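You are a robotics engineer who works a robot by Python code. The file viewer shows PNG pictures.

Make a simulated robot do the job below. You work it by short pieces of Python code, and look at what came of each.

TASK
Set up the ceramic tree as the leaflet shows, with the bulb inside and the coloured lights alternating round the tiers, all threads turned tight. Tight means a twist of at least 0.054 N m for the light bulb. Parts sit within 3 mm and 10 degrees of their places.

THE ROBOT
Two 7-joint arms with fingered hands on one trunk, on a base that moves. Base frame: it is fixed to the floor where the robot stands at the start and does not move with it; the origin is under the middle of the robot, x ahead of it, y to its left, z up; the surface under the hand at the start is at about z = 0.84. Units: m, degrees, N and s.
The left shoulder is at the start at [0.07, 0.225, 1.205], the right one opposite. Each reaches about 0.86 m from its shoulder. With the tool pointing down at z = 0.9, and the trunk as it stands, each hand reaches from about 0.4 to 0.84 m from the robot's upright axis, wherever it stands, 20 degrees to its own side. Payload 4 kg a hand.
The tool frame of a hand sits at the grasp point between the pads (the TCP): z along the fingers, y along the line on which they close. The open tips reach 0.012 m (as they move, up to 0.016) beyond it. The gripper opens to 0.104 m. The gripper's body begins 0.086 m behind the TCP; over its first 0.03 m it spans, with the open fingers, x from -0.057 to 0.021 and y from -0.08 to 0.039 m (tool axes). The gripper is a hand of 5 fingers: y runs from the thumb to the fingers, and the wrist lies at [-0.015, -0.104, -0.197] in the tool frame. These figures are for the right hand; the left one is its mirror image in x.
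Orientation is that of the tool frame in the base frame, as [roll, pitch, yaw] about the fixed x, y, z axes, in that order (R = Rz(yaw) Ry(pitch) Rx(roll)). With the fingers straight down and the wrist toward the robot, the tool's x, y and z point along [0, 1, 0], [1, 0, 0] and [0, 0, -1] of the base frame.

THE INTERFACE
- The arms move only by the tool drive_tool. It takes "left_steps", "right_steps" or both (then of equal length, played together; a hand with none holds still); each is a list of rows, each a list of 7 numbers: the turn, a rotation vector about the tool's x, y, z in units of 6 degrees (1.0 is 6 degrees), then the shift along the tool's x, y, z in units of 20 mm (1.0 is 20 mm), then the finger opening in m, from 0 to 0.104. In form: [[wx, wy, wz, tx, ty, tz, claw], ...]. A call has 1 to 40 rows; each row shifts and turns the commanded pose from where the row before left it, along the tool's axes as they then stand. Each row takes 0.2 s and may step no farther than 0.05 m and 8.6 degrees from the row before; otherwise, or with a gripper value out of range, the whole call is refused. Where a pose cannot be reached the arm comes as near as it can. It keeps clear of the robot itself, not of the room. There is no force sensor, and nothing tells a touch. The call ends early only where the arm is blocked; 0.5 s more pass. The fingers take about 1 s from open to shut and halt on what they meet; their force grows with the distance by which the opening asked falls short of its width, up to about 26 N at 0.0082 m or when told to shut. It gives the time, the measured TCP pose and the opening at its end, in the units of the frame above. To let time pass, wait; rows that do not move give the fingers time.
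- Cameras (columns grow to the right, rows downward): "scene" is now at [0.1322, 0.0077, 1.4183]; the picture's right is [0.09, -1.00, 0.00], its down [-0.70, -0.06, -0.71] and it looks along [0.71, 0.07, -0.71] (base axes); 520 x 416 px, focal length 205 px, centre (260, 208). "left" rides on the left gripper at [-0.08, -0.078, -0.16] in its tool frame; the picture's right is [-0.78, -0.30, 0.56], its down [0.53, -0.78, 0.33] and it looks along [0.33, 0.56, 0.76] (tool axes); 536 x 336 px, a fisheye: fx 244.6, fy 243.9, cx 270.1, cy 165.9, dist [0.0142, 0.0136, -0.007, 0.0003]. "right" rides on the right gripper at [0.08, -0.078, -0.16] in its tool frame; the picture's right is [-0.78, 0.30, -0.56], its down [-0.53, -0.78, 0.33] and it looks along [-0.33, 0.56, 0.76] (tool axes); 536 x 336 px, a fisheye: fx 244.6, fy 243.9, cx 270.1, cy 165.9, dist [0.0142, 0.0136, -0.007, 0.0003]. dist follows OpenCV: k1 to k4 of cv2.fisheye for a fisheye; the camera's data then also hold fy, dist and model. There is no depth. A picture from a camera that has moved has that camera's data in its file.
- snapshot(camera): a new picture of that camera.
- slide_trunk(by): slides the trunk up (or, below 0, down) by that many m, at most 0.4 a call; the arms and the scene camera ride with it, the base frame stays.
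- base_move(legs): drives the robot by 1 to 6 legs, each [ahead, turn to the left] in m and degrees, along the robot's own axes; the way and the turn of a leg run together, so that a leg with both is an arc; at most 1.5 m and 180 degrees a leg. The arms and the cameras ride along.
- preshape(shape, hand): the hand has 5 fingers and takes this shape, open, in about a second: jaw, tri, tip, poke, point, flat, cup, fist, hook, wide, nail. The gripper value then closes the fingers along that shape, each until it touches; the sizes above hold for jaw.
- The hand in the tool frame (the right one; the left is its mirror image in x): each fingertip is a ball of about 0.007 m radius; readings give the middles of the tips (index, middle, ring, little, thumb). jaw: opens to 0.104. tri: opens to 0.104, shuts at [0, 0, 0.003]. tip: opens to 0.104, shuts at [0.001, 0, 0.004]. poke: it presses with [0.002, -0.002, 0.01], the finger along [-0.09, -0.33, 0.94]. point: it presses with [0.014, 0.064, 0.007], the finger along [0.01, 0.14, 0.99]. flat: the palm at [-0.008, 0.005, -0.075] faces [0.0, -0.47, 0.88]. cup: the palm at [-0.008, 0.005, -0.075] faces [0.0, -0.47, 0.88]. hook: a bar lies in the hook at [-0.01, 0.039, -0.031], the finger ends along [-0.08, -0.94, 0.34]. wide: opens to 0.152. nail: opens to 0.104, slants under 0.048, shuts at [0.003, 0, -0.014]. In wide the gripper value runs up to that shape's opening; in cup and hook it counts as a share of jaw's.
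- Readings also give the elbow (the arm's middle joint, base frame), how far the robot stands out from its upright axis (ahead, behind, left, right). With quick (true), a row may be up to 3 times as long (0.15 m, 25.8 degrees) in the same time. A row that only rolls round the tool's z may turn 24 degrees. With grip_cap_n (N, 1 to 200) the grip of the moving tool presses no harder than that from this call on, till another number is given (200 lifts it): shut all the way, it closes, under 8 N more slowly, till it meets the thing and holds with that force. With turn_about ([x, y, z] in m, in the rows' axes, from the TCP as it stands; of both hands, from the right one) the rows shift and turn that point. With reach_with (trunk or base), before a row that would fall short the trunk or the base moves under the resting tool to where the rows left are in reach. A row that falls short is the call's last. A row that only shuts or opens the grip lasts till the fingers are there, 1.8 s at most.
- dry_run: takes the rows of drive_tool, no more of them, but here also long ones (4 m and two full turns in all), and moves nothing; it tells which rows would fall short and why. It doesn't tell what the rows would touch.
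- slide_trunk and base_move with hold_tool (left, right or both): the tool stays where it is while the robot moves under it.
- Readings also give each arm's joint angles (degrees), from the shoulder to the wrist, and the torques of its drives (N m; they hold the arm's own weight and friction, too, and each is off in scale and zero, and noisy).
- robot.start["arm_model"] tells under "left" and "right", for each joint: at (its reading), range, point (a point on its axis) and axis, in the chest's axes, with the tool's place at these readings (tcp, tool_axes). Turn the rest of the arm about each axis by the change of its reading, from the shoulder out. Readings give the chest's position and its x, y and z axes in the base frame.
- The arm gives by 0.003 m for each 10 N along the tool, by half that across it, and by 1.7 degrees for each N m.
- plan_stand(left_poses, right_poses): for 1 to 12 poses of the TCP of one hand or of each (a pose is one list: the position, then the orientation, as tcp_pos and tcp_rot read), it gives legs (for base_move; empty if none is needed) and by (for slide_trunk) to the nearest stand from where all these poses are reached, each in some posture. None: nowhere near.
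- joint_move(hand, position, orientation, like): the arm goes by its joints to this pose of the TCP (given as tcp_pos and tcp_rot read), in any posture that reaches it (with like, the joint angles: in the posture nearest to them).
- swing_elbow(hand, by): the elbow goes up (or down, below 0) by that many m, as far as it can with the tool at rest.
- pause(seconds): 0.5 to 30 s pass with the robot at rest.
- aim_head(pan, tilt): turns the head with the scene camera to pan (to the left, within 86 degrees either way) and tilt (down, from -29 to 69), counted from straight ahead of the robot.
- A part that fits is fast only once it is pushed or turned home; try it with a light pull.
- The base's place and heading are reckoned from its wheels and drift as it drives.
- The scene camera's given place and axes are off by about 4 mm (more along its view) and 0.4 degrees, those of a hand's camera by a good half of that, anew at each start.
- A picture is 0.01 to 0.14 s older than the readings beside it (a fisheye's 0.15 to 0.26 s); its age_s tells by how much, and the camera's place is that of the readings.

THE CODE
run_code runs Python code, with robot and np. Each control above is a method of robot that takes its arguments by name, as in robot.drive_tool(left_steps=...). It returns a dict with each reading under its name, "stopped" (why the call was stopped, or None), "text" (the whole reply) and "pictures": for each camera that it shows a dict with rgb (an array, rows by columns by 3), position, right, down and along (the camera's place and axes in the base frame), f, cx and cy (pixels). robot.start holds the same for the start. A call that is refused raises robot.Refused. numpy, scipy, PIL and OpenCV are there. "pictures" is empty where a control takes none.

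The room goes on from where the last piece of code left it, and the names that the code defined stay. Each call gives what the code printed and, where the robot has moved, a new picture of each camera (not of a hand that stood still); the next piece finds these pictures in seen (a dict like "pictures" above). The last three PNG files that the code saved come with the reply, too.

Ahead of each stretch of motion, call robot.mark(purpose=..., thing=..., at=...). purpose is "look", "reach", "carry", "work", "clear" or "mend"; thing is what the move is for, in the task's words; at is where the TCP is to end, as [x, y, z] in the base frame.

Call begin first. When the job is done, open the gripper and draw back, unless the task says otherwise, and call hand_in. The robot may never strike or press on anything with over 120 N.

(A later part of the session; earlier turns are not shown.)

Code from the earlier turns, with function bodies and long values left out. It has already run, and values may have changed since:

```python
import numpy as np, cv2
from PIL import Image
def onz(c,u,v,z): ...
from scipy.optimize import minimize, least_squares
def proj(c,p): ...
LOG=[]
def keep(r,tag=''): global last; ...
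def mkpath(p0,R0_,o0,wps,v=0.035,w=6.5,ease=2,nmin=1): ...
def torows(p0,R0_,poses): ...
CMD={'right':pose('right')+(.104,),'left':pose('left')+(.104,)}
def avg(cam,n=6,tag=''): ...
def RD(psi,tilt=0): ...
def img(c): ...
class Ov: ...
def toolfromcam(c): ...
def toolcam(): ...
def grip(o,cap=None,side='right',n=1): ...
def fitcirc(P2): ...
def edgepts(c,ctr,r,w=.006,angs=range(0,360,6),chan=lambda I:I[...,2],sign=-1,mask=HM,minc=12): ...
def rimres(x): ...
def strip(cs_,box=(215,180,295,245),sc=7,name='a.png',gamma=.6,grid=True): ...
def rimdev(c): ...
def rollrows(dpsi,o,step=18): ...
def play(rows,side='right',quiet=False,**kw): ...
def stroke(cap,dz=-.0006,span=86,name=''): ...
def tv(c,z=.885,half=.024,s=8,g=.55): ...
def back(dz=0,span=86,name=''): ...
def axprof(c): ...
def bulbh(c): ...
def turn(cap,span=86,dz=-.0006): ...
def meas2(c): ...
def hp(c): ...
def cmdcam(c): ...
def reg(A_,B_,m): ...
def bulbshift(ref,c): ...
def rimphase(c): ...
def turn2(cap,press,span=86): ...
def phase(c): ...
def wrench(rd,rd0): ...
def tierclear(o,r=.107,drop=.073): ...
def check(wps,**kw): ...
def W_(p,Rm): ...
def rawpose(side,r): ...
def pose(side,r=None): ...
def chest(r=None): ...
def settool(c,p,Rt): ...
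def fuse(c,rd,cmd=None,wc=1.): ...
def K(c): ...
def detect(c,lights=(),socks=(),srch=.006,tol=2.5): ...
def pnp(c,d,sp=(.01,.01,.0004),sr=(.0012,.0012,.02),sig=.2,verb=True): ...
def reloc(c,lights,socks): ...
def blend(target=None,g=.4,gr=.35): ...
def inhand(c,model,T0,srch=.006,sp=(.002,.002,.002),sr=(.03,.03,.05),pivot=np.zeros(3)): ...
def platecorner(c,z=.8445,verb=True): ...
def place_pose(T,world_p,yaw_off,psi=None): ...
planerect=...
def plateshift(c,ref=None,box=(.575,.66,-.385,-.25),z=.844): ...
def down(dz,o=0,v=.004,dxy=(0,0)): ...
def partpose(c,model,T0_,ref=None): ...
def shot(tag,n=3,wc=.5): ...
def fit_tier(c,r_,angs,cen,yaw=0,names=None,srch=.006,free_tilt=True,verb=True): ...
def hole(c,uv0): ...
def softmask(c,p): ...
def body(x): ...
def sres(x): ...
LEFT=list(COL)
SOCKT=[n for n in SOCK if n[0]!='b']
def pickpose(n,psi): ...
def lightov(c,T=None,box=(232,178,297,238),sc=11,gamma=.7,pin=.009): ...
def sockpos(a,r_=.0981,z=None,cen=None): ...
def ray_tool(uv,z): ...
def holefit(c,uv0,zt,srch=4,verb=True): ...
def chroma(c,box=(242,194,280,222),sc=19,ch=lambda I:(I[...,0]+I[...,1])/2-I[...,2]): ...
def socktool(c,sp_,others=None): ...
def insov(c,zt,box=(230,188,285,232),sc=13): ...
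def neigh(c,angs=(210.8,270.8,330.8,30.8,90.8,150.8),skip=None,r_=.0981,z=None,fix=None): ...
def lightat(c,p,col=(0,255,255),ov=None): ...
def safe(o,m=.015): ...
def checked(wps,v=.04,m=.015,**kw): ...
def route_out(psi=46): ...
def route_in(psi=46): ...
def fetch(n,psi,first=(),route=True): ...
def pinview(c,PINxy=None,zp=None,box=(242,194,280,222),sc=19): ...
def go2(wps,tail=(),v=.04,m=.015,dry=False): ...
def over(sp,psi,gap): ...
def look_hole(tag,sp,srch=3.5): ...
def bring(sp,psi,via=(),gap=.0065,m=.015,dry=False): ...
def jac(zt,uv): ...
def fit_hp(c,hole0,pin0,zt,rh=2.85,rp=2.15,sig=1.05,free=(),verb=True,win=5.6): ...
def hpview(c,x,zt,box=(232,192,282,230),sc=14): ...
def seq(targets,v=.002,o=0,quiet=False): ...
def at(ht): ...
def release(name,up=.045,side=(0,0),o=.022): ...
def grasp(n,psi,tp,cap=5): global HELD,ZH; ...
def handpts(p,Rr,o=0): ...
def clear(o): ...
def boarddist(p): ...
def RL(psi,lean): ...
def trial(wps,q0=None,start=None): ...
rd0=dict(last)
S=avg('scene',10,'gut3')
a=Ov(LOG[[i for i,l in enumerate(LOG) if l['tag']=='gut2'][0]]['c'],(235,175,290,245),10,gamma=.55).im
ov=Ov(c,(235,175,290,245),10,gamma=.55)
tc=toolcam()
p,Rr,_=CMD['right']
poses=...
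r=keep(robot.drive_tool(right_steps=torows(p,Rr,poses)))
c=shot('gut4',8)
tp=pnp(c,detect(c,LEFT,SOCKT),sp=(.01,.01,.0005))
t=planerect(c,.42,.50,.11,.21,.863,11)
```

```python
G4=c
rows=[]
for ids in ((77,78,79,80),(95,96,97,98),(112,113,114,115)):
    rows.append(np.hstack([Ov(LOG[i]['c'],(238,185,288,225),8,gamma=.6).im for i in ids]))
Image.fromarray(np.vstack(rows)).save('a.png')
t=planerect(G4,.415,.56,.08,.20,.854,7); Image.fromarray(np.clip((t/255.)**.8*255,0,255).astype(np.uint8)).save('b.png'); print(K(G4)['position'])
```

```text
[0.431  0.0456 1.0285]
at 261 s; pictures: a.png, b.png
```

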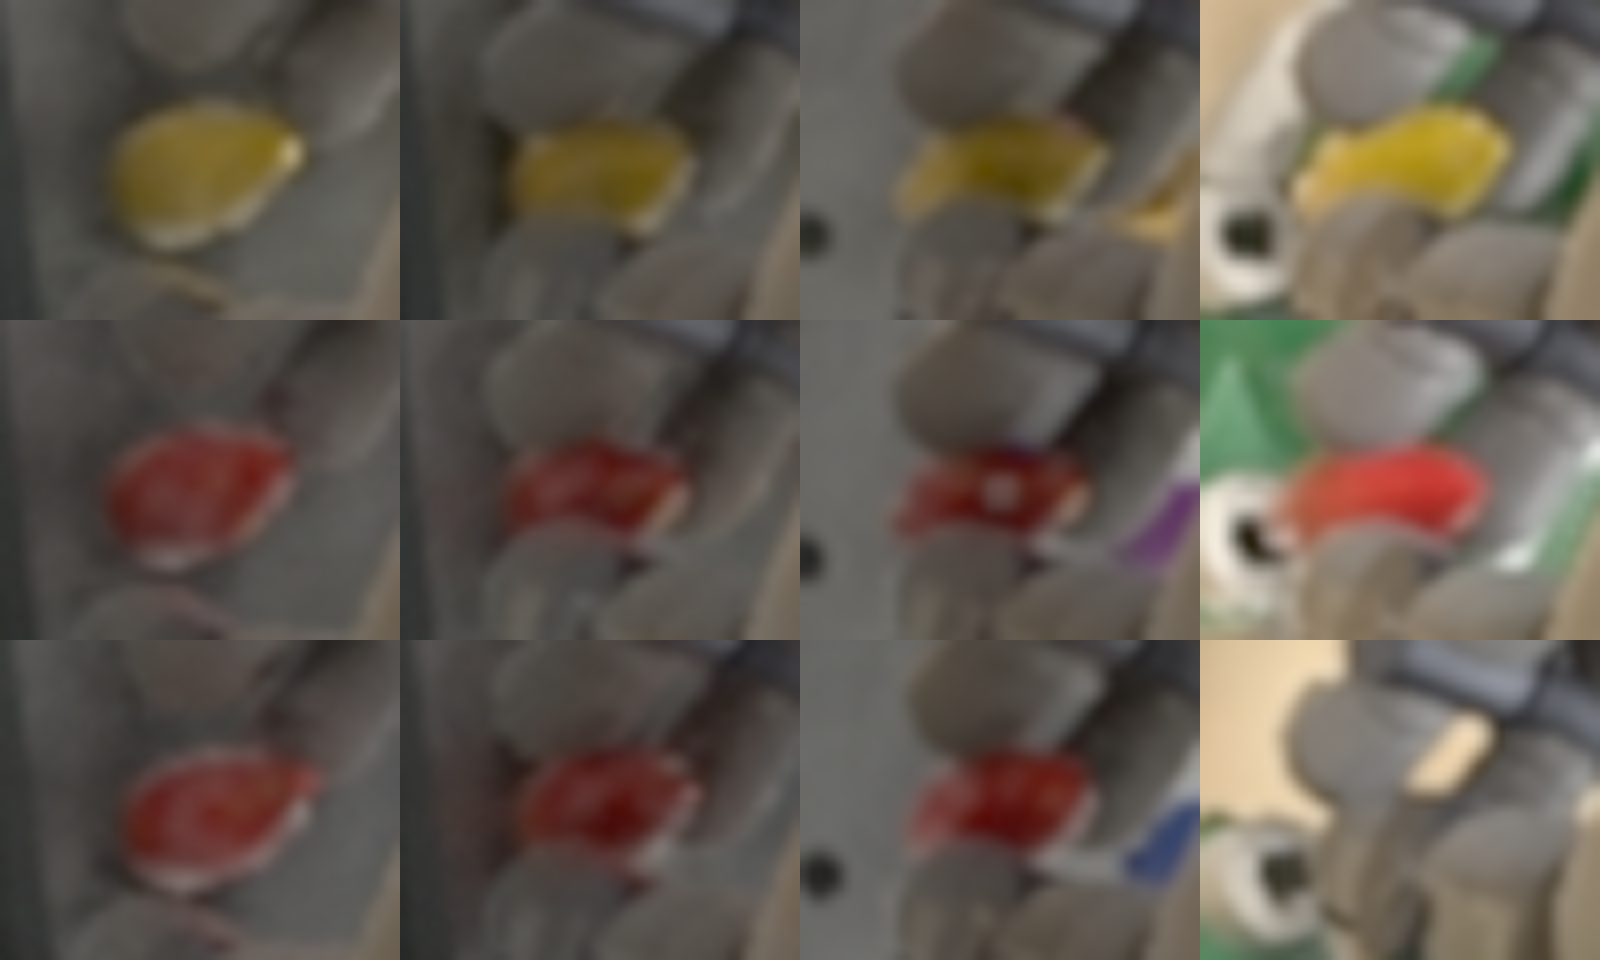

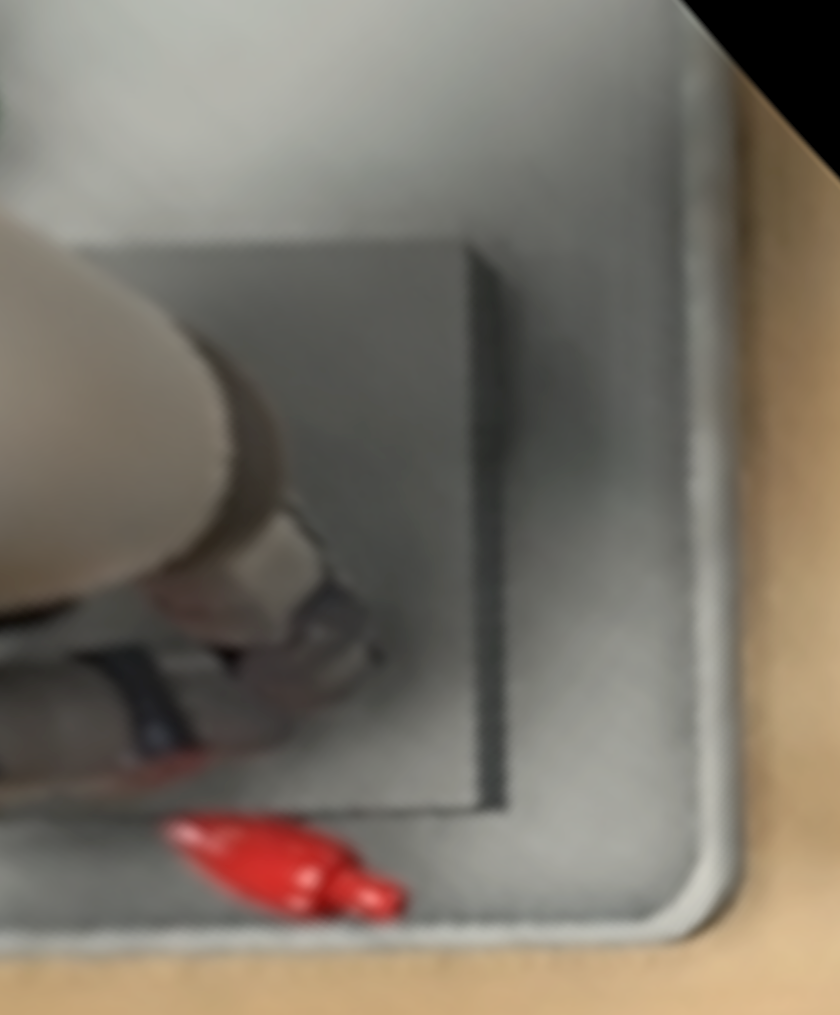

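```python
PROF=np.array([[-17.8,2.3],[-9.6,2.3],[-9.5,4.9],[-6,5.6],[-2,6.],[2,5.9],[6,5.3],[10,4.2],[14,2.6],[17,1.1],[18.3,.2]])*1e-3   # s from the belly toward the tip, radius
def lightmesh(cen,ax):
    ax=ax/np.linalg.norm(ax); u=np.cross(ax,[.3,.5,.8]); u/=np.linalg.norm(u); v=np.cross(ax,u); a=np.linspace(0,2*np.pi,20,endpoint=False); ring=np.outer(np.cos(a),u)+np.outer(np.sin(a),v)
    P_=cen+PROF[:,0,None,None]*ax+PROF[:,1,None,None]*ring; return P_[:2].reshape(-1,3),P_[2:].reshape(-1,3)
def drawlight(ov,k,cen,ax,col=(0,255,255)):
    for P_ in lightmesh(cen,ax):
        h=cv2.convexHull(ov.px(proj(k,P_)).astype(np.float32))[:,0]; cv2.polylines(ov.im,[np.round(h*16).astype(np.int32)],True,col,1,cv2.LINE_AA,4)
def redmap(c,box):
    I=img(c)[box[1]:box[3],box[0]:box[2]].astype(float); return (I[...,0]-I[...,1])/(I.sum(2)/3+25)
def silh(k,cen,ax,box,n=4,sig=.9):
    M=np.zeros(((box[3]-box[1])*n,(box[2]-box[0])*n),np.uint8)
    for P_ in lightmesh(cen,ax):
        h=cv2.convexHull(((proj(k,P_)-box[:2]+.5)*n-.5).astype(np.float32))[:,0]; cv2.fillConvexPoly(M,np.round(h*16).astype(np.int32),255,cv2.LINE_AA,4)
    return cv2.resize(cv2.GaussianBlur(M.astype(np.float32)/255,(0,0),sig*n),(box[2]-box[0],box[3]-box[1]),interpolation=cv2.INTER_AREA)
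def axof(az,el=0): az,el=np.radians([az,el]); return np.array([np.cos(az)*np.cos(el),np.sin(az)*np.cos(el),np.sin(el)])
def fitlying(c,cen,az,el=0,name='a.png',thr=.45,mask=None):
    k=K(c); u,v=proj(k,np.array(cen)).round().astype(int); box=(u-32,v-32,u+32,v+32); Y=np.clip(redmap(c,box)/thr,0,1); Wt=np.ones_like(Y) if mask is None else mask(box)
    f=lambda x:((silh(k,np.r_[x[:2]*1e-3,cen[2]],axof(x[2],el),box)-Y)*Wt).ravel()
    s=least_squares(f,np.r_[np.array(cen[:2])*1e3,az],jac=lambda x:np.stack([(f(x+e)-f(x-e))/2/e.sum() for e in np.diag([.4,.4,2.])],1),loss='soft_l1',f_scale=.3,max_nfev=30)
    cen=np.r_[s.x[:2]*1e-3,cen[2]]; ov=Ov(c,box,11,gamma=.7); drawlight(ov,k,cen,axof(s.x[2],el)); Image.fromarray(np.hstack([ov.im,cv2.resize(np.repeat((Y*255).astype(np.uint8)[...,None],3,2),ov.im.shape[:2])])).save(name)
    print('light at',cen,'tip azimuth',s.x[2].round(1)); return cen,s.x[2]
LC,LA=fitlying(G4,[.437,.159,.854],71)
for psi in (-19,0,20): 
    print(psi); trial([([.44,.165,.895],RD(60)),(np.array([.437,.16,.8695])-RD(psi)@[0,.042,0],RD(psi))])
```

```text
light at [0.4366 0.1598 0.854 ] tip azimuth 70.3
-19
    elb 103 fore 49 wr 52 cam 177 hand 150 | err 0 70:95 6:29 -147:-109 84:107 12:52 -100:10 75:151 step 7 rerr 0.0 [  70.    6. -109.   84.   52. -100.  151.] wrist [0.294 0.194 1.067] cam [0.35  0.276 1.029]
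0
    elb 99 fore 48 wr 52 cam 177 hand 149 | err 0 73:96 11:29 -147:-115 88:108 12:45 -94:10 75:143 step 7 rerr 0.0 [  73.   11. -115.   96.   45.  -94.  143.] wrist [0.291 0.145 1.067] cam [0.317 0.241 1.029]
20
    elb 93 fore 48 wr 52 cam 177 hand 148 | err 0 76:96 16:28 -147:-121 88:108 12:35 -85:10 75:132 step 7 rerr 0.0 [  76.   16. -121.  105.   35.  -85.  132.] wrist [0.305 0.096 1.067] cam [0.296 0.195 1.029]
at 261 s; pictures: a.png
```

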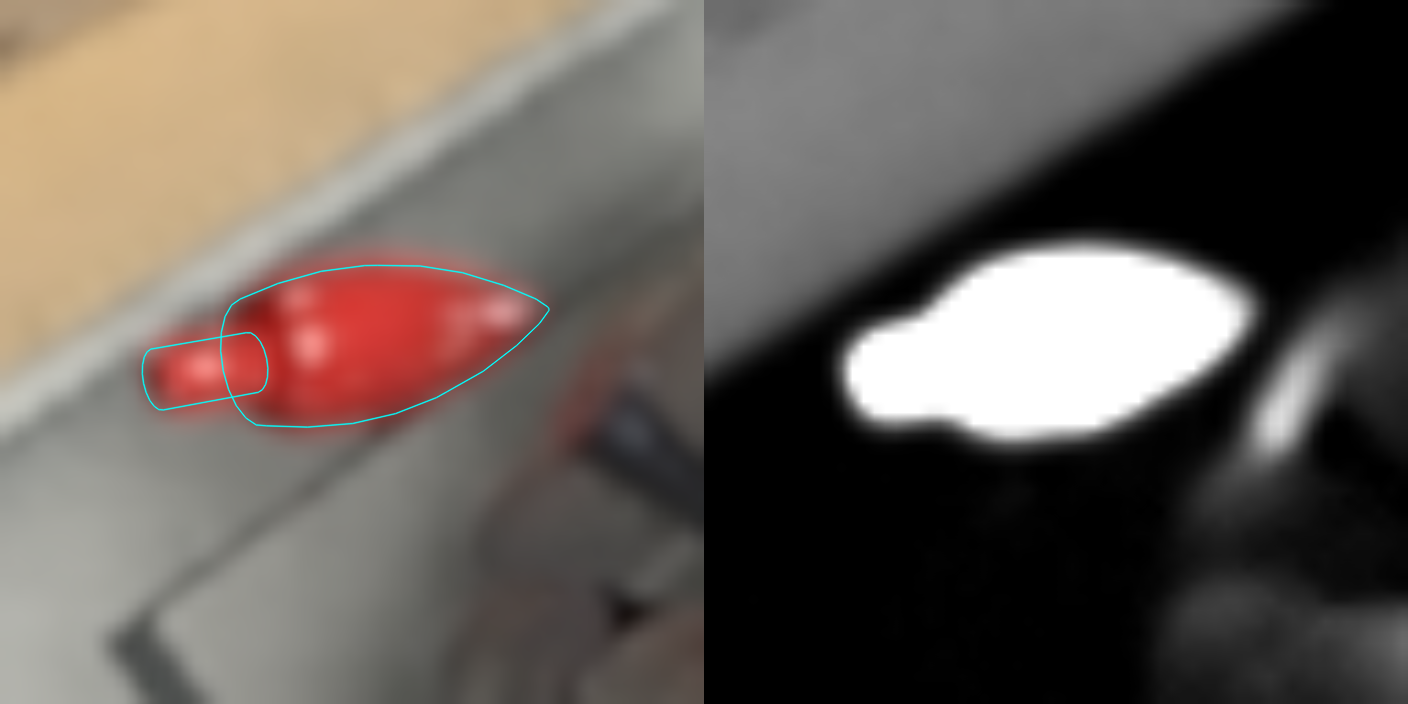

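```python
psi=LA-90; Rg=RD(psi); Fm=np.array([0,.037,.004]); tgt=LC+axof(LA)*.0015
pg=np.r_[tgt[:2],.876]-Rg@Fm
robot.mark(purpose='mend',thing='red light',at=[float(x) for x in pg])
checked([(CMD['right'][0]+[-.006,0,.016],RD(108),0),([.425,.165,.893],RD(45),0),(pg+[0,0,.012],Rg,0)],m=.01)
r=keep(robot.preshape(shape='tri',hand='right')); CMD['right']=CMD['right'][:2]+(.104,)
p,Rr,_=CMD['right']; poses=[(p+[0,0,-.012*s],Rr,.06) for s in(.2,.6,1,1)]
r=keep(robot.drive_tool(right_steps=torows(p,Rr,poses))); CMD['right']=poses[-1]; print(r['time'],r['right_opening'],r['right_fingertips'],pose('right')[0],r['right_joint angles'])
c=shot('drag0',8); tp=pnp(c,detect(c,LEFT,SOCKT),sp=(.01,.01,.0005)); settool(c,*tp); print(tp[0]); 
print('tips',(np.array(r['right_fingertips'])[[0,1,4]]@tp[1].T+tp[0]))
LC2,LA2=fitlying(c,LC,LA,thr=.8)
```

```text
24 rows every row is in reach | elb 102 fore 49 wr 52 cam 177 hand 148 | err 0 71:97 7:29 -147:-107 87:108 12:53 -103:10 75:151 step 7
t 266.8 stopped None pos [0.3998 0.1743 0.8915] err mm [-2.4  0.6 -0.5] deg [0.1 0.1 0.1] open 0.0 q [67.7, 8.1, -102.1, 87.2, 48.7, -106.3, 148.3]
269.0 0.0599 [[0.009, 0.0367, 0.0036], [-0.0084, 0.0371, 0.0049], [-0.0252, -0.007, -0.0544], [-0.035, -0.0081, -0.0627], [0.0002, -0.0384, 0.0025]] [0.4004 0.1745 0.8782] [67.2, 7.5, -103.5, 85.5, 48.4, -104.5, 148.5]
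pnp n 8 d mm [ 2.3 -0.6  0.1] deg [-0.02 -0.03 -0.09] rms px 0.08
[0.4028 0.1739 0.8786]
tips [[0.4404 0.1701 0.875 ]
 [0.435  0.1536 0.8736]
 [0.3667 0.1869 0.8762]]
light at [0.437  0.1615 0.854 ] tip azimuth 72.8
at 269 s; pictures: scene, right, a.png
```

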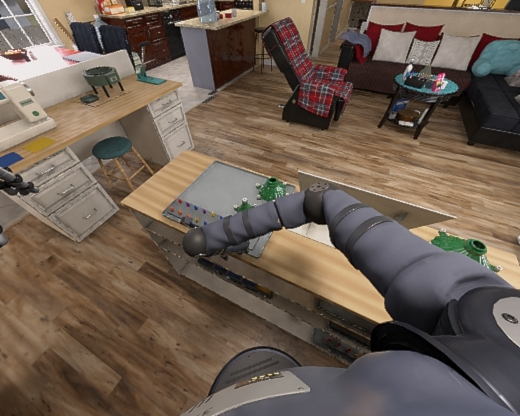

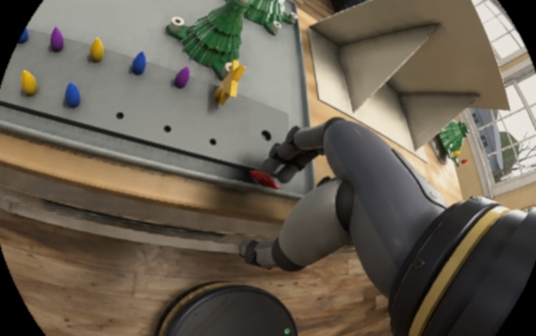

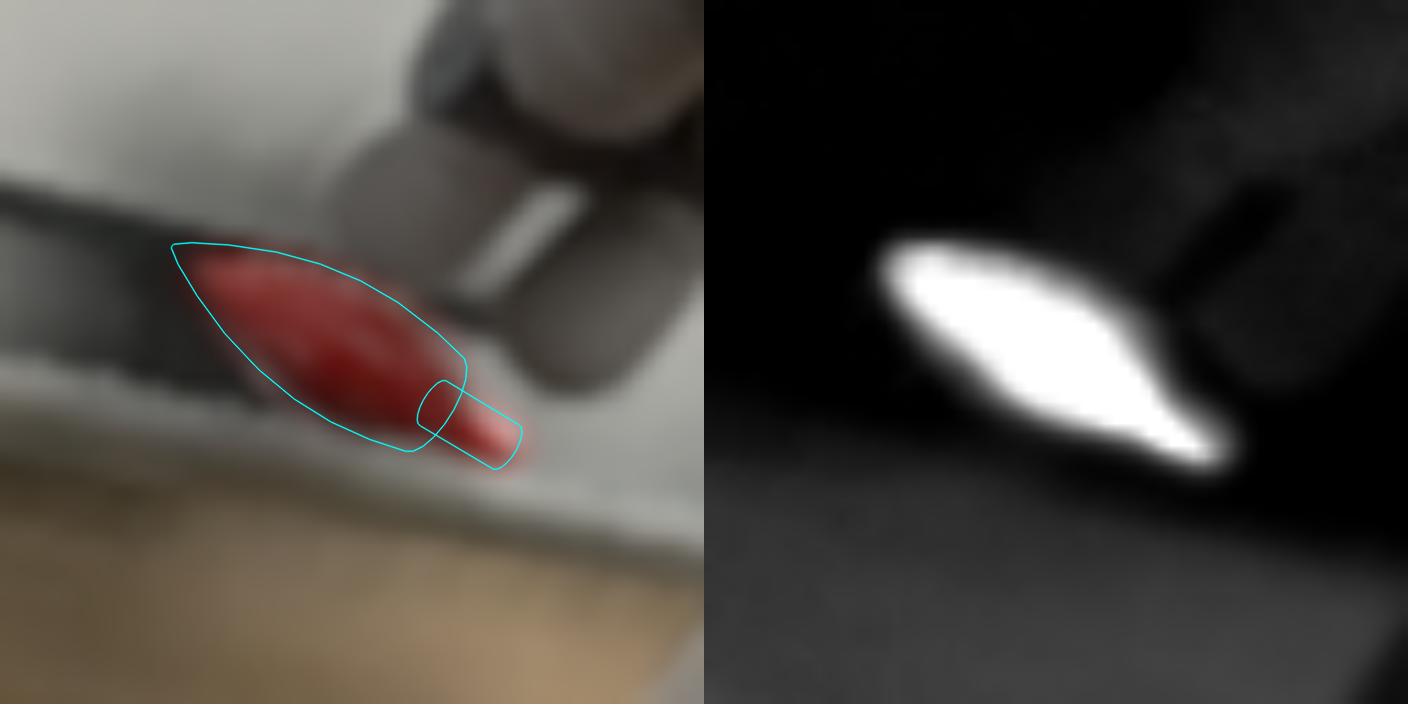

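```python
rd0=dict(last); D0=c
def lookd(tag,cen,az,thr=.8):
    c=shot(tag,8); tp=pnp(c,detect(c,LEFT,SOCKT),sp=(.01,.01,.0005),verb=False); settool(c,*tp)
    print('tips',(np.array(last['right_fingertips'])[[0,1]]@tp[1].T+tp[0]).round(4).tolist(),'tool tips',(np.array(last['right_fingertips'])[[0,1]]*1e3).round(1).tolist(),'F',wrench(last,rd0)[0])
    return (c,)+fitlying(c,cen,az,thr=thr)
seq([CMD['right'][0]+[0,0,-.0105]],v=.003,o=.06)
c,LC2,LA2=lookd('drag1',LC,LA)
```

```text
t 270.1  pos [0.4019 0.1757 0.8711] err [-0.3  2.   1.6]
tips [[0.4406, 0.17, 0.8662], [0.4352, 0.1535, 0.8648]] tool tips [[9.0, 36.7, 3.6], [-8.4, 37.1, 4.9]] F [-0.   0.5 -4.4]
light at [0.4365 0.1615 0.854 ] tip azimuth 74.3
at 270 s; pictures: scene, right, a.png
```

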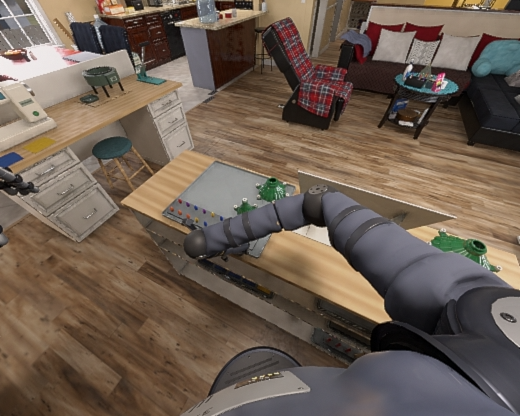

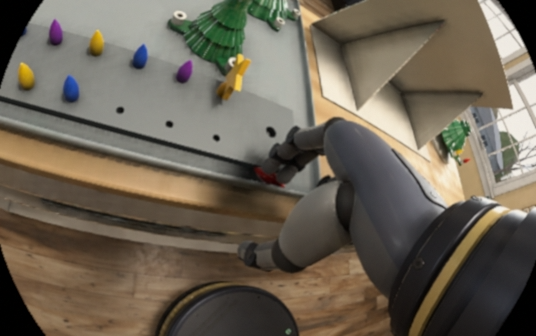

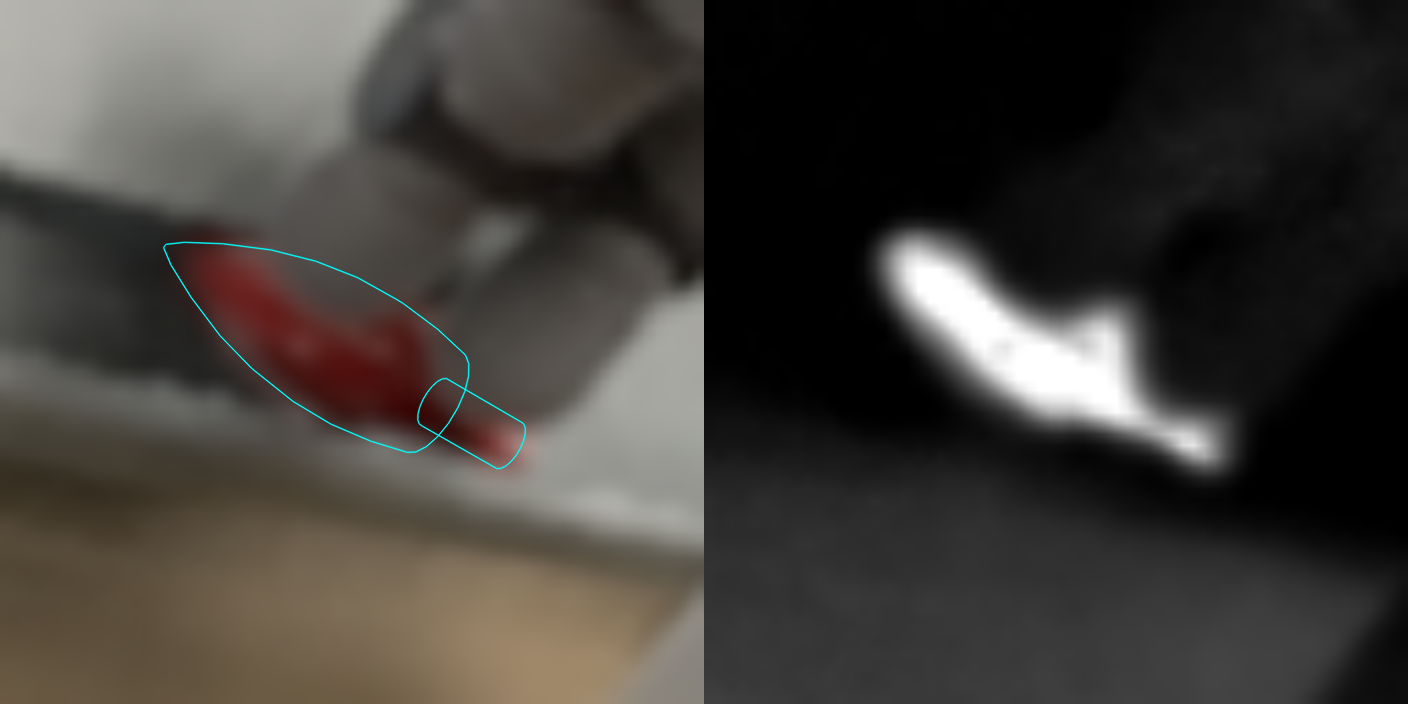

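```python
pt,Rt_=c['tool']; BT=Rt_.T@(np.array([.4368,.160,.854])-pt); print(BT*1e3)
def dragto(wps,v=.004,w=4.):
    """wps: (dx,dy of the belly from now, psi)"""
    p,Rr,o=CMD['right']; b=p+Rr@BT
    ps=mkpath(b,Rr,o,[(b+[a[0],a[1],a[3] if len(a)>3 else 0],RD(a[2]),o) for a in wps],v,w,ease=1); poses=[(q-Rm@BT,Rm,o) for q,Rm,_ in ps]
    r=keep(robot.drive_tool(right_steps=torows(p,Rr,poses))); CMD['right']=poses[-1]; print('t',r['time'],r['stopped'] or '',len(poses),'rows err',((pose('right')[0]-poses[-1][0])*1e3).round(1),r['right_joint angles'])
dragto([(0,-.004,-4),(.0003,-.012,1),(.0005,-.024,3)])
c,LC2,LA2=lookd('drag2',np.array([.4372,.137,.854]),92)
```

```text
[-1.7307 36.4354 15.7492]
t 272.4  10 rows err [ 0.1 -0.  -0.2] [69.9, 16.0, -112.5, 101.8, 38.4, -96.3, 139.4]
tips [[0.4379, 0.146, 0.8651], [0.4394, 0.1286, 0.8639]] tool tips [[9.0, 36.7, 3.6], [-8.4, 37.1, 4.9]] F [ 0.2  0.3 -1.7]
light at [0.4366 0.1537 0.854 ] tip azimuth 85.4
at 272 s; pictures: scene, right, a.png
```

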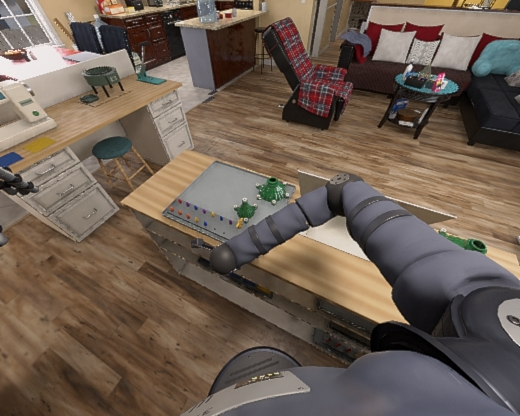

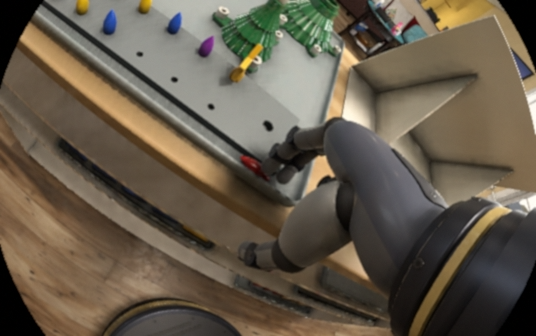

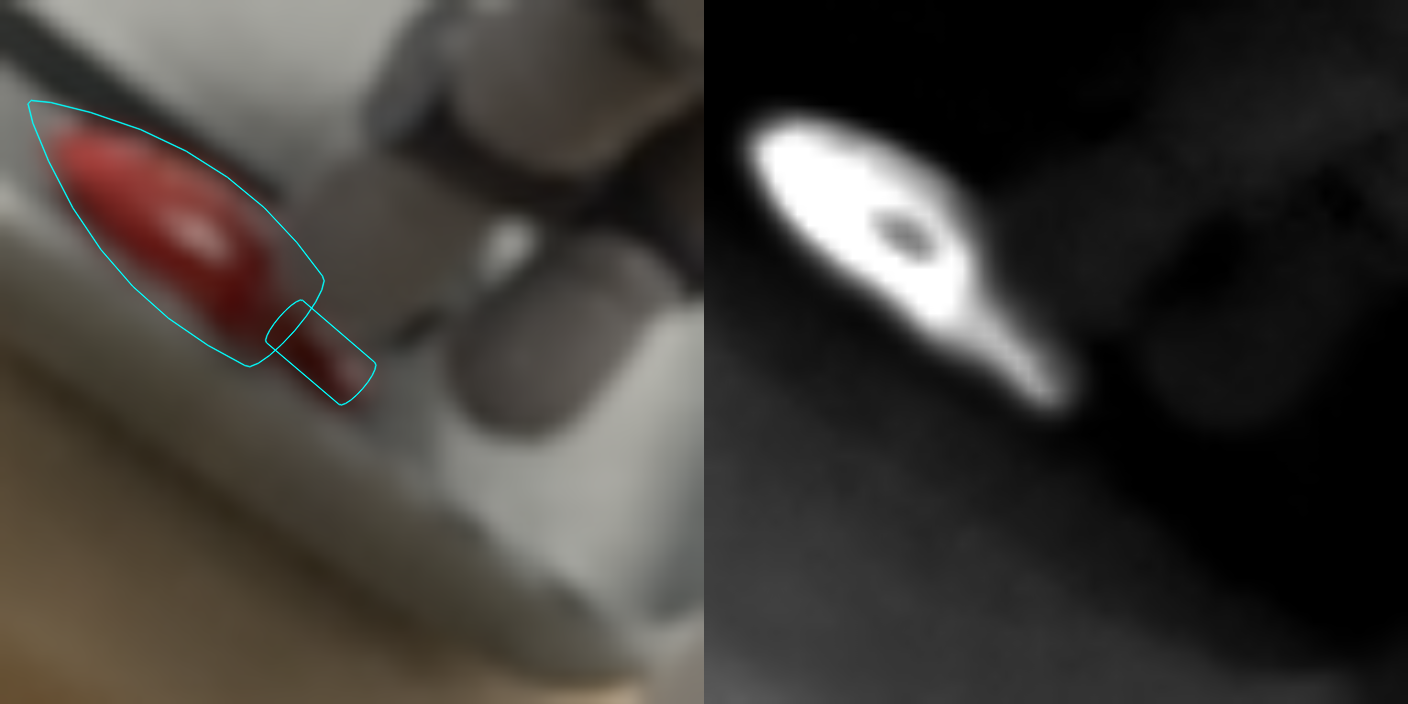

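```python
LC=np.array([.4364,.1527,.854]); LA=87.5
robot.mark(purpose='mend',thing='red light',at=[.4364,.153,.859])
p=CMD['right'][0]
checked([(p+[.003,.001,.014],RD(8),.06),([.4364,.153,.888],RD(LA),.06)],m=.01)
r=keep(robot.preshape(shape='tip',hand='right')); CMD['right']=CMD['right'][:2]+(.104,)
p,Rr,_=CMD['right']; poses=[(p+[0,0,-.015*s],Rr,.046) for s in(.15,.45,.8,1,1)]
r=keep(robot.drive_tool(right_steps=torows(p,Rr,poses))); CMD['right']=poses[-1]; print(r['time'],r['right_opening'],r['right_fingertips'],pose('right')[0],(pose('right')[0]-CMD['right'][0])*1e3)
rd0=dict(last)
def lookk(tag,cen,az,thr=.8):
    c=shot(tag,8); tp=pnp(c,detect(c,LEFT,SOCKT),sp=(.003,.003,.0005)); settool(c,*tp); cen,az=fitlying(c,cen,az,thr=thr); ax=axof(az)
    T_=lambda w:(tp[1].T@(w-tp[0])*1e3).round(1); print('tool: tip',T_(cen+ax*.0183),'pin end',T_(cen-ax*.0178),'fingers',(np.array(last['right_fingertips'])[[0,4]]*1e3).round(1).tolist(),'F',wrench(last,rd0)[0],'TCP',tp[0]); return c,cen,az
c,LC2,LA2=lookk('k1',LC,LA)
t=planerect(c,.405,.475,.10,.20,.854,12); Image.fromarray(np.clip((t/255.)**.7*255,0,255).astype(np.uint8)).save('b.png')
```

```text
16 rows every row is in reach | elb 79 fore 99 wr 122 cam 242 hand 165 | err 0 71:92 17:32 -135:-112 103:111 22:39 -96:-25 82:139 step 6
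t 276.2 stopped None pos [0.4354 0.1539 0.887 ] err mm [-1.   0.9 -1. ] deg [-0.1  0.2  0.2] open 0.0601 q [86.7, 34.4, -127.9, 104.8, 30.0, -27.7, 69.1]
278.6 0.0451 [[0.0007, 0.0283, 0.0039], [-0.0089, -0.0032, -0.0475], [-0.0251, -0.0071, -0.0564], [-0.0368, -0.008, -0.0622], [0.0002, -0.0292, 0.0031]] [0.4357 0.154  0.872 ] [-0.6677  1.0445 -1.    ]
pnp n 7 d mm [ 0.1 -1.9 -0.5] deg [-0.03  0.   -0.28] rms px 0.08
light at [0.4347 0.1511 0.854 ] tip azimuth 92.0
tool: tip [ 2.1 16.8 18. ] pin end [ -0.8 -19.2  18. ] fingers [[0.7, 28.3, 3.9], [0.2, -29.2, 3.1]] F [0. 0. 0.] TCP [0.4354 0.1525 0.872 ]
at 279 s; pictures: scene, right, a.png, b.png
```

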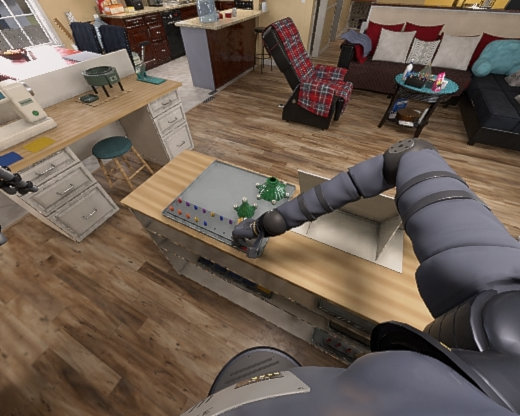

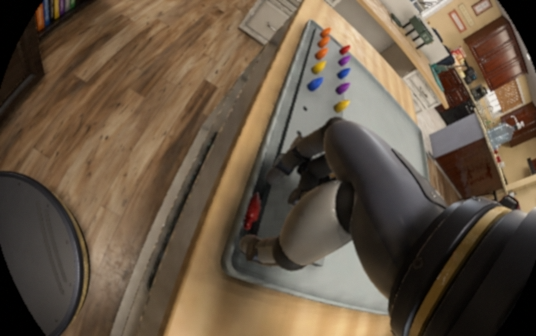

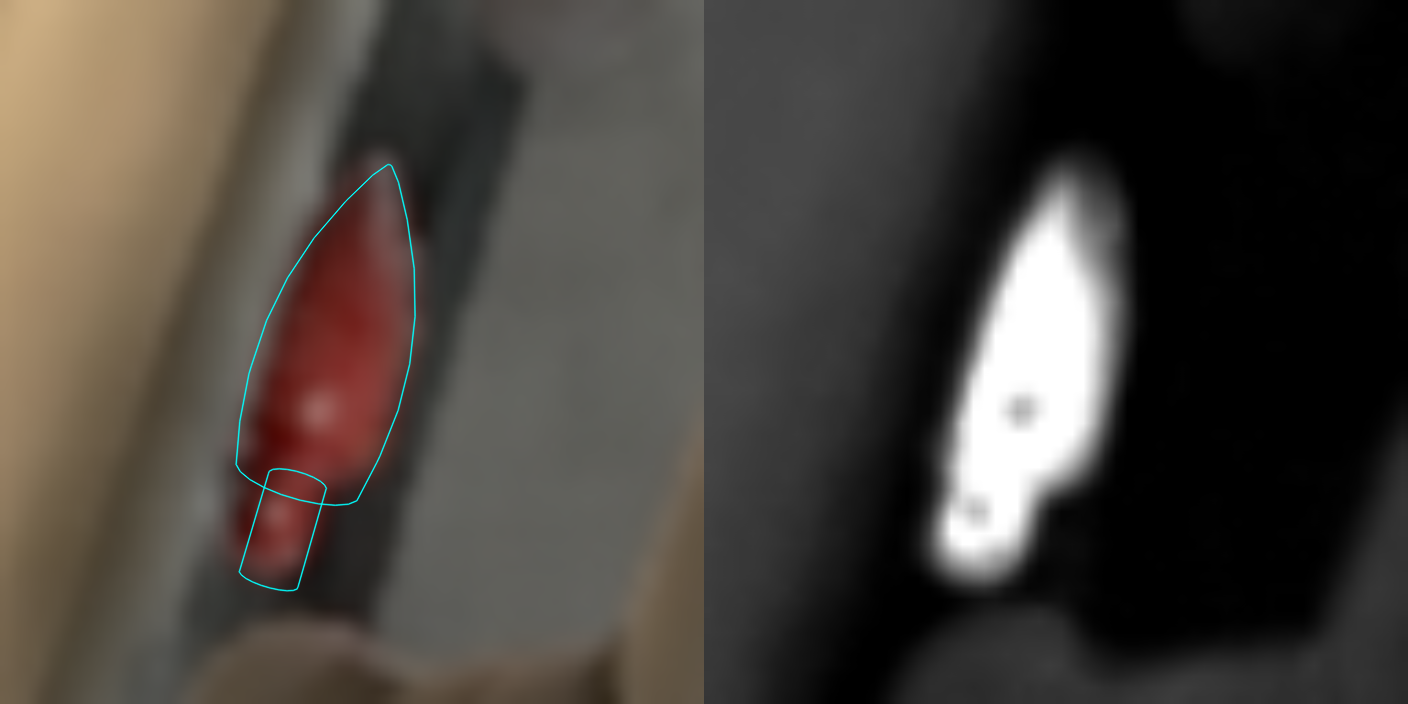

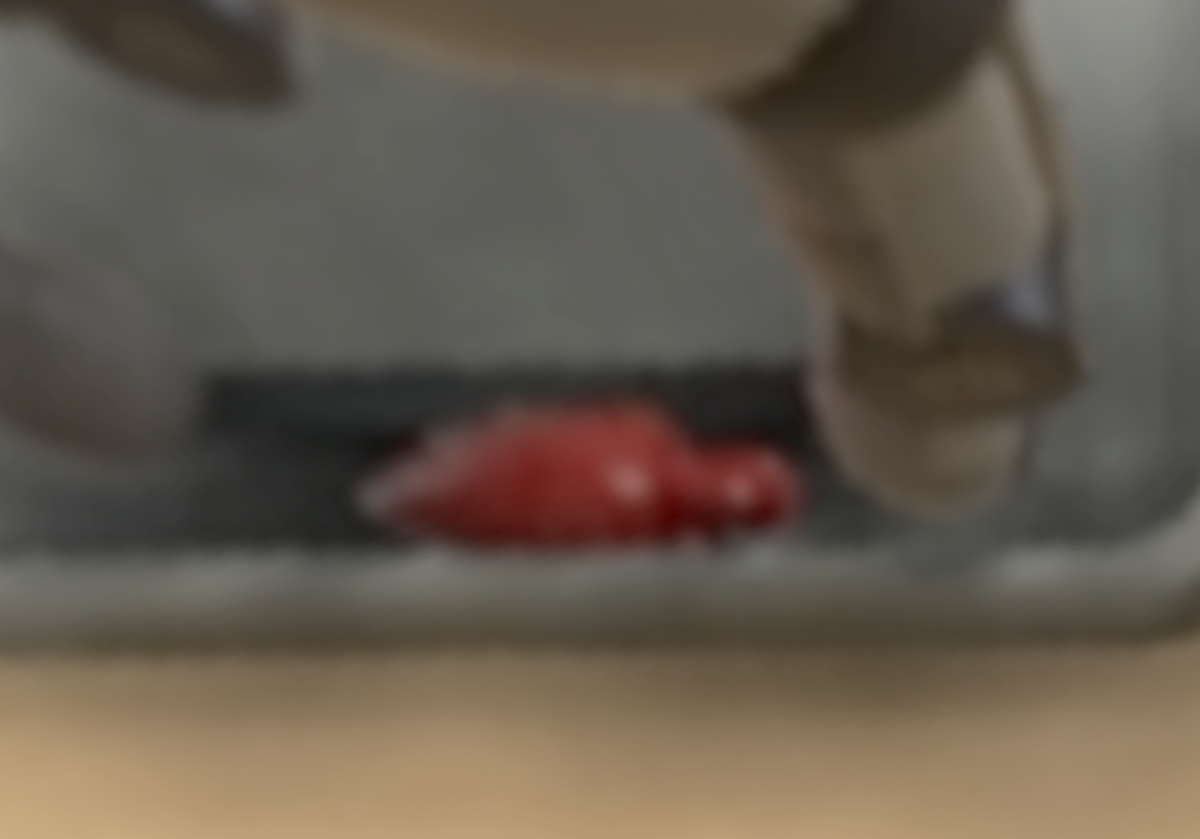

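```python
p,Rr,_=CMD['right']; poses=mkpath(p,Rr,.046,[(p+[-.0008,0,-.006],RD(91.5),.046),(p+[-.001,0,-.014],RD(91.5),.046)],.004,ease=0)
r=keep(robot.drive_tool(right_steps=torows(p,Rr,poses))); CMD['right']=poses[-1]; print(r['time'],(pose('right')[0]-CMD['right'][0])*1e3)
c,LC2,LA2=lookk('k2',LC2,LA2)
def gutview(c,z=.854):
    t=planerect(c,.405,.475,.10,.20,z,12); t=np.ascontiguousarray(np.clip((t/255.)**.7*255,0,255).astype(np.uint8)); pt,Rt_=c['tool']
    for f in (0,4):
        w=pt+Rt_@np.array(last['right_fingertips'][f]); q=onz(K(c),*proj(K(c),w),z); cv2.circle(t,(int((.2-q[1])*12e3),int((.475-q[0])*12e3)),4,(0,255,0),-1); print(w.round(4))
    Image.fromarray(t).save('b.png')
gutview(c)
```

```text
279.8 [ 0.7321  0.7442 -1.    ]
pnp n 6 d mm [0.3 0.2 0.2] deg [ 0.03 -0.   -0.17] rms px 0.07
light at [0.4352 0.1535 0.854 ] tip azimuth 90.3
tool: tip [ 0.6 17.4  4.6] pin end [  1.3 -18.7   4.5] fingers [[0.7, 29.8, 4.1], [0.3, -31.7, 3.0]] F [-0.4  2.8 -3.1] TCP [0.4361 0.1544 0.8586]
[0.4346 0.1842 0.8546]
[0.4366 0.1227 0.8555]
at 280 s; pictures: scene, right, a.png, b.png
```

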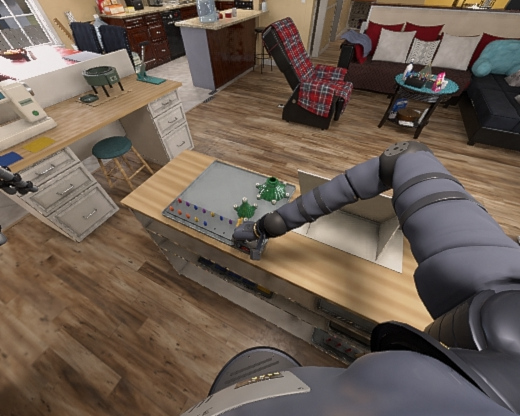

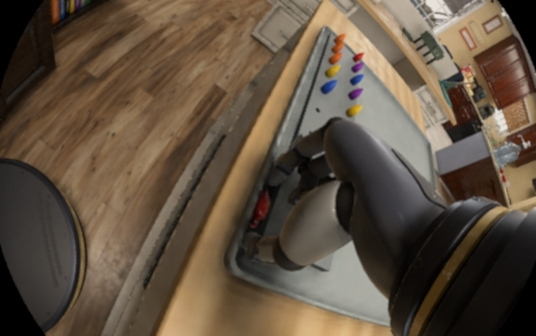

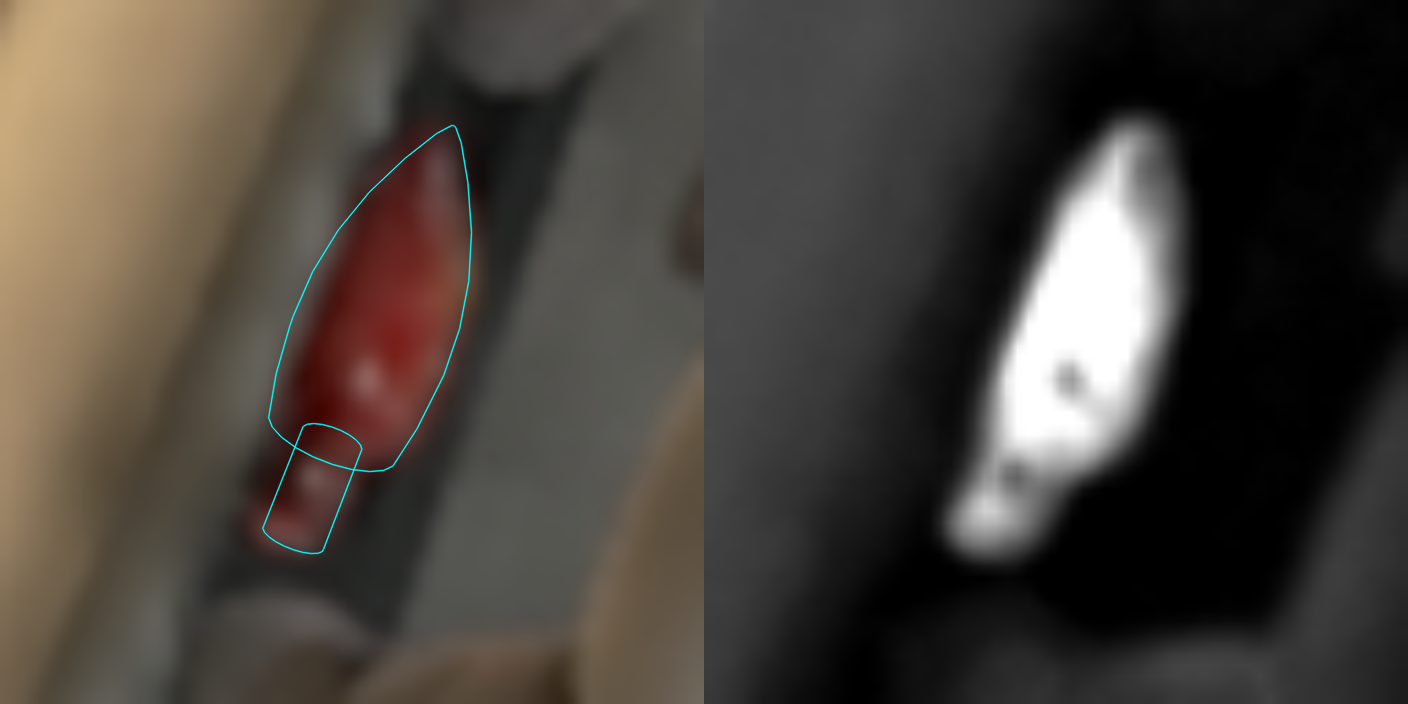

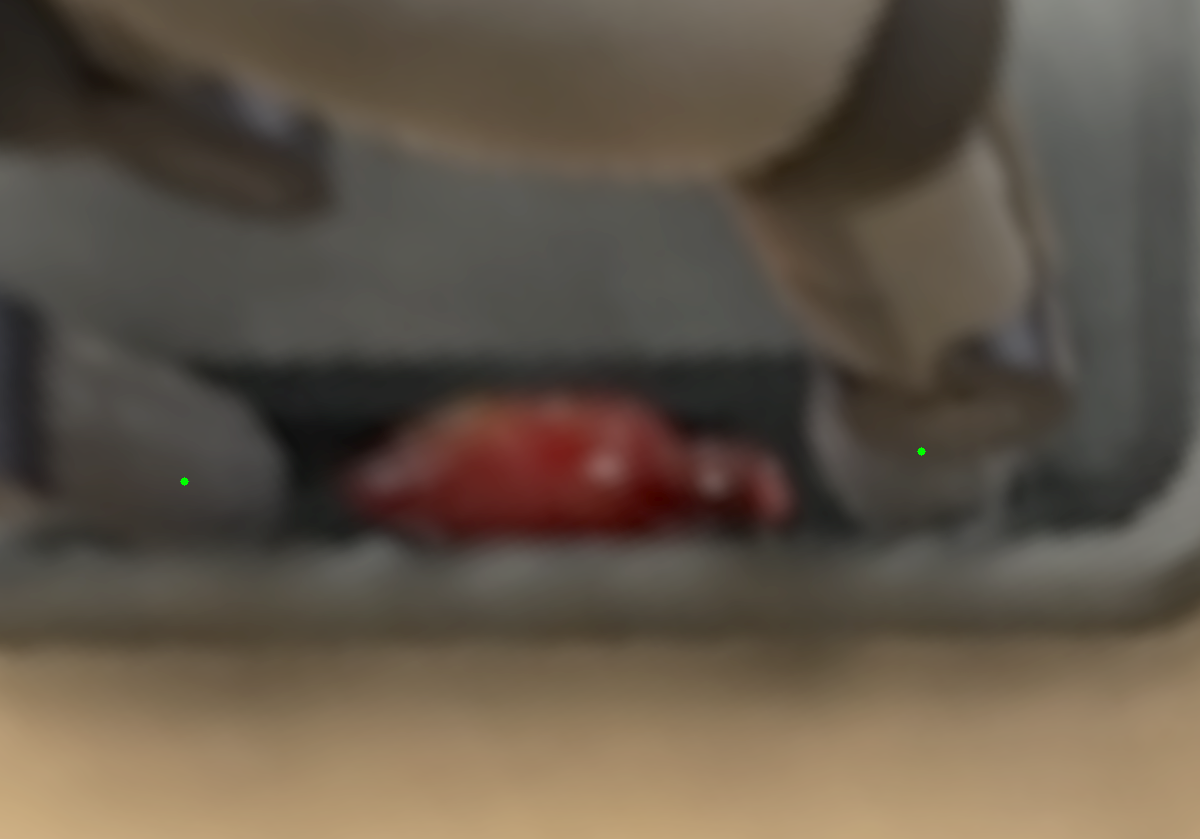

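```python
grip(0,cap=2)
c,LC3,LA3=lookk('k3',LC2,LA2); gutview(c)
```

```text
t 280.7 open 0.0338 tips [[0.7, 24.2, 3.9], [-9.2, -4.1, -46.9], [-0.4, -23.8, 3.6]] 
pnp n 6 d mm [ 0.2 -1.9 -0.4] deg [-0.04  0.01 -0.36] rms px 0.09
light at [0.4348 0.1527 0.854 ] tip azimuth 91.3
tool: tip [-0.5 18.5  4.1] pin end [ -0.4 -17.6   4.1] fingers [[0.7, 24.2, 3.9], [-0.4, -23.8, 3.6]] F [-0.7 -1.1  1. ] TCP [0.4344 0.1525 0.8581]
[0.4331 0.1767 0.8542]
[0.4353 0.1287 0.8545]
at 281 s; pictures: scene, right, a.png, b.png
```

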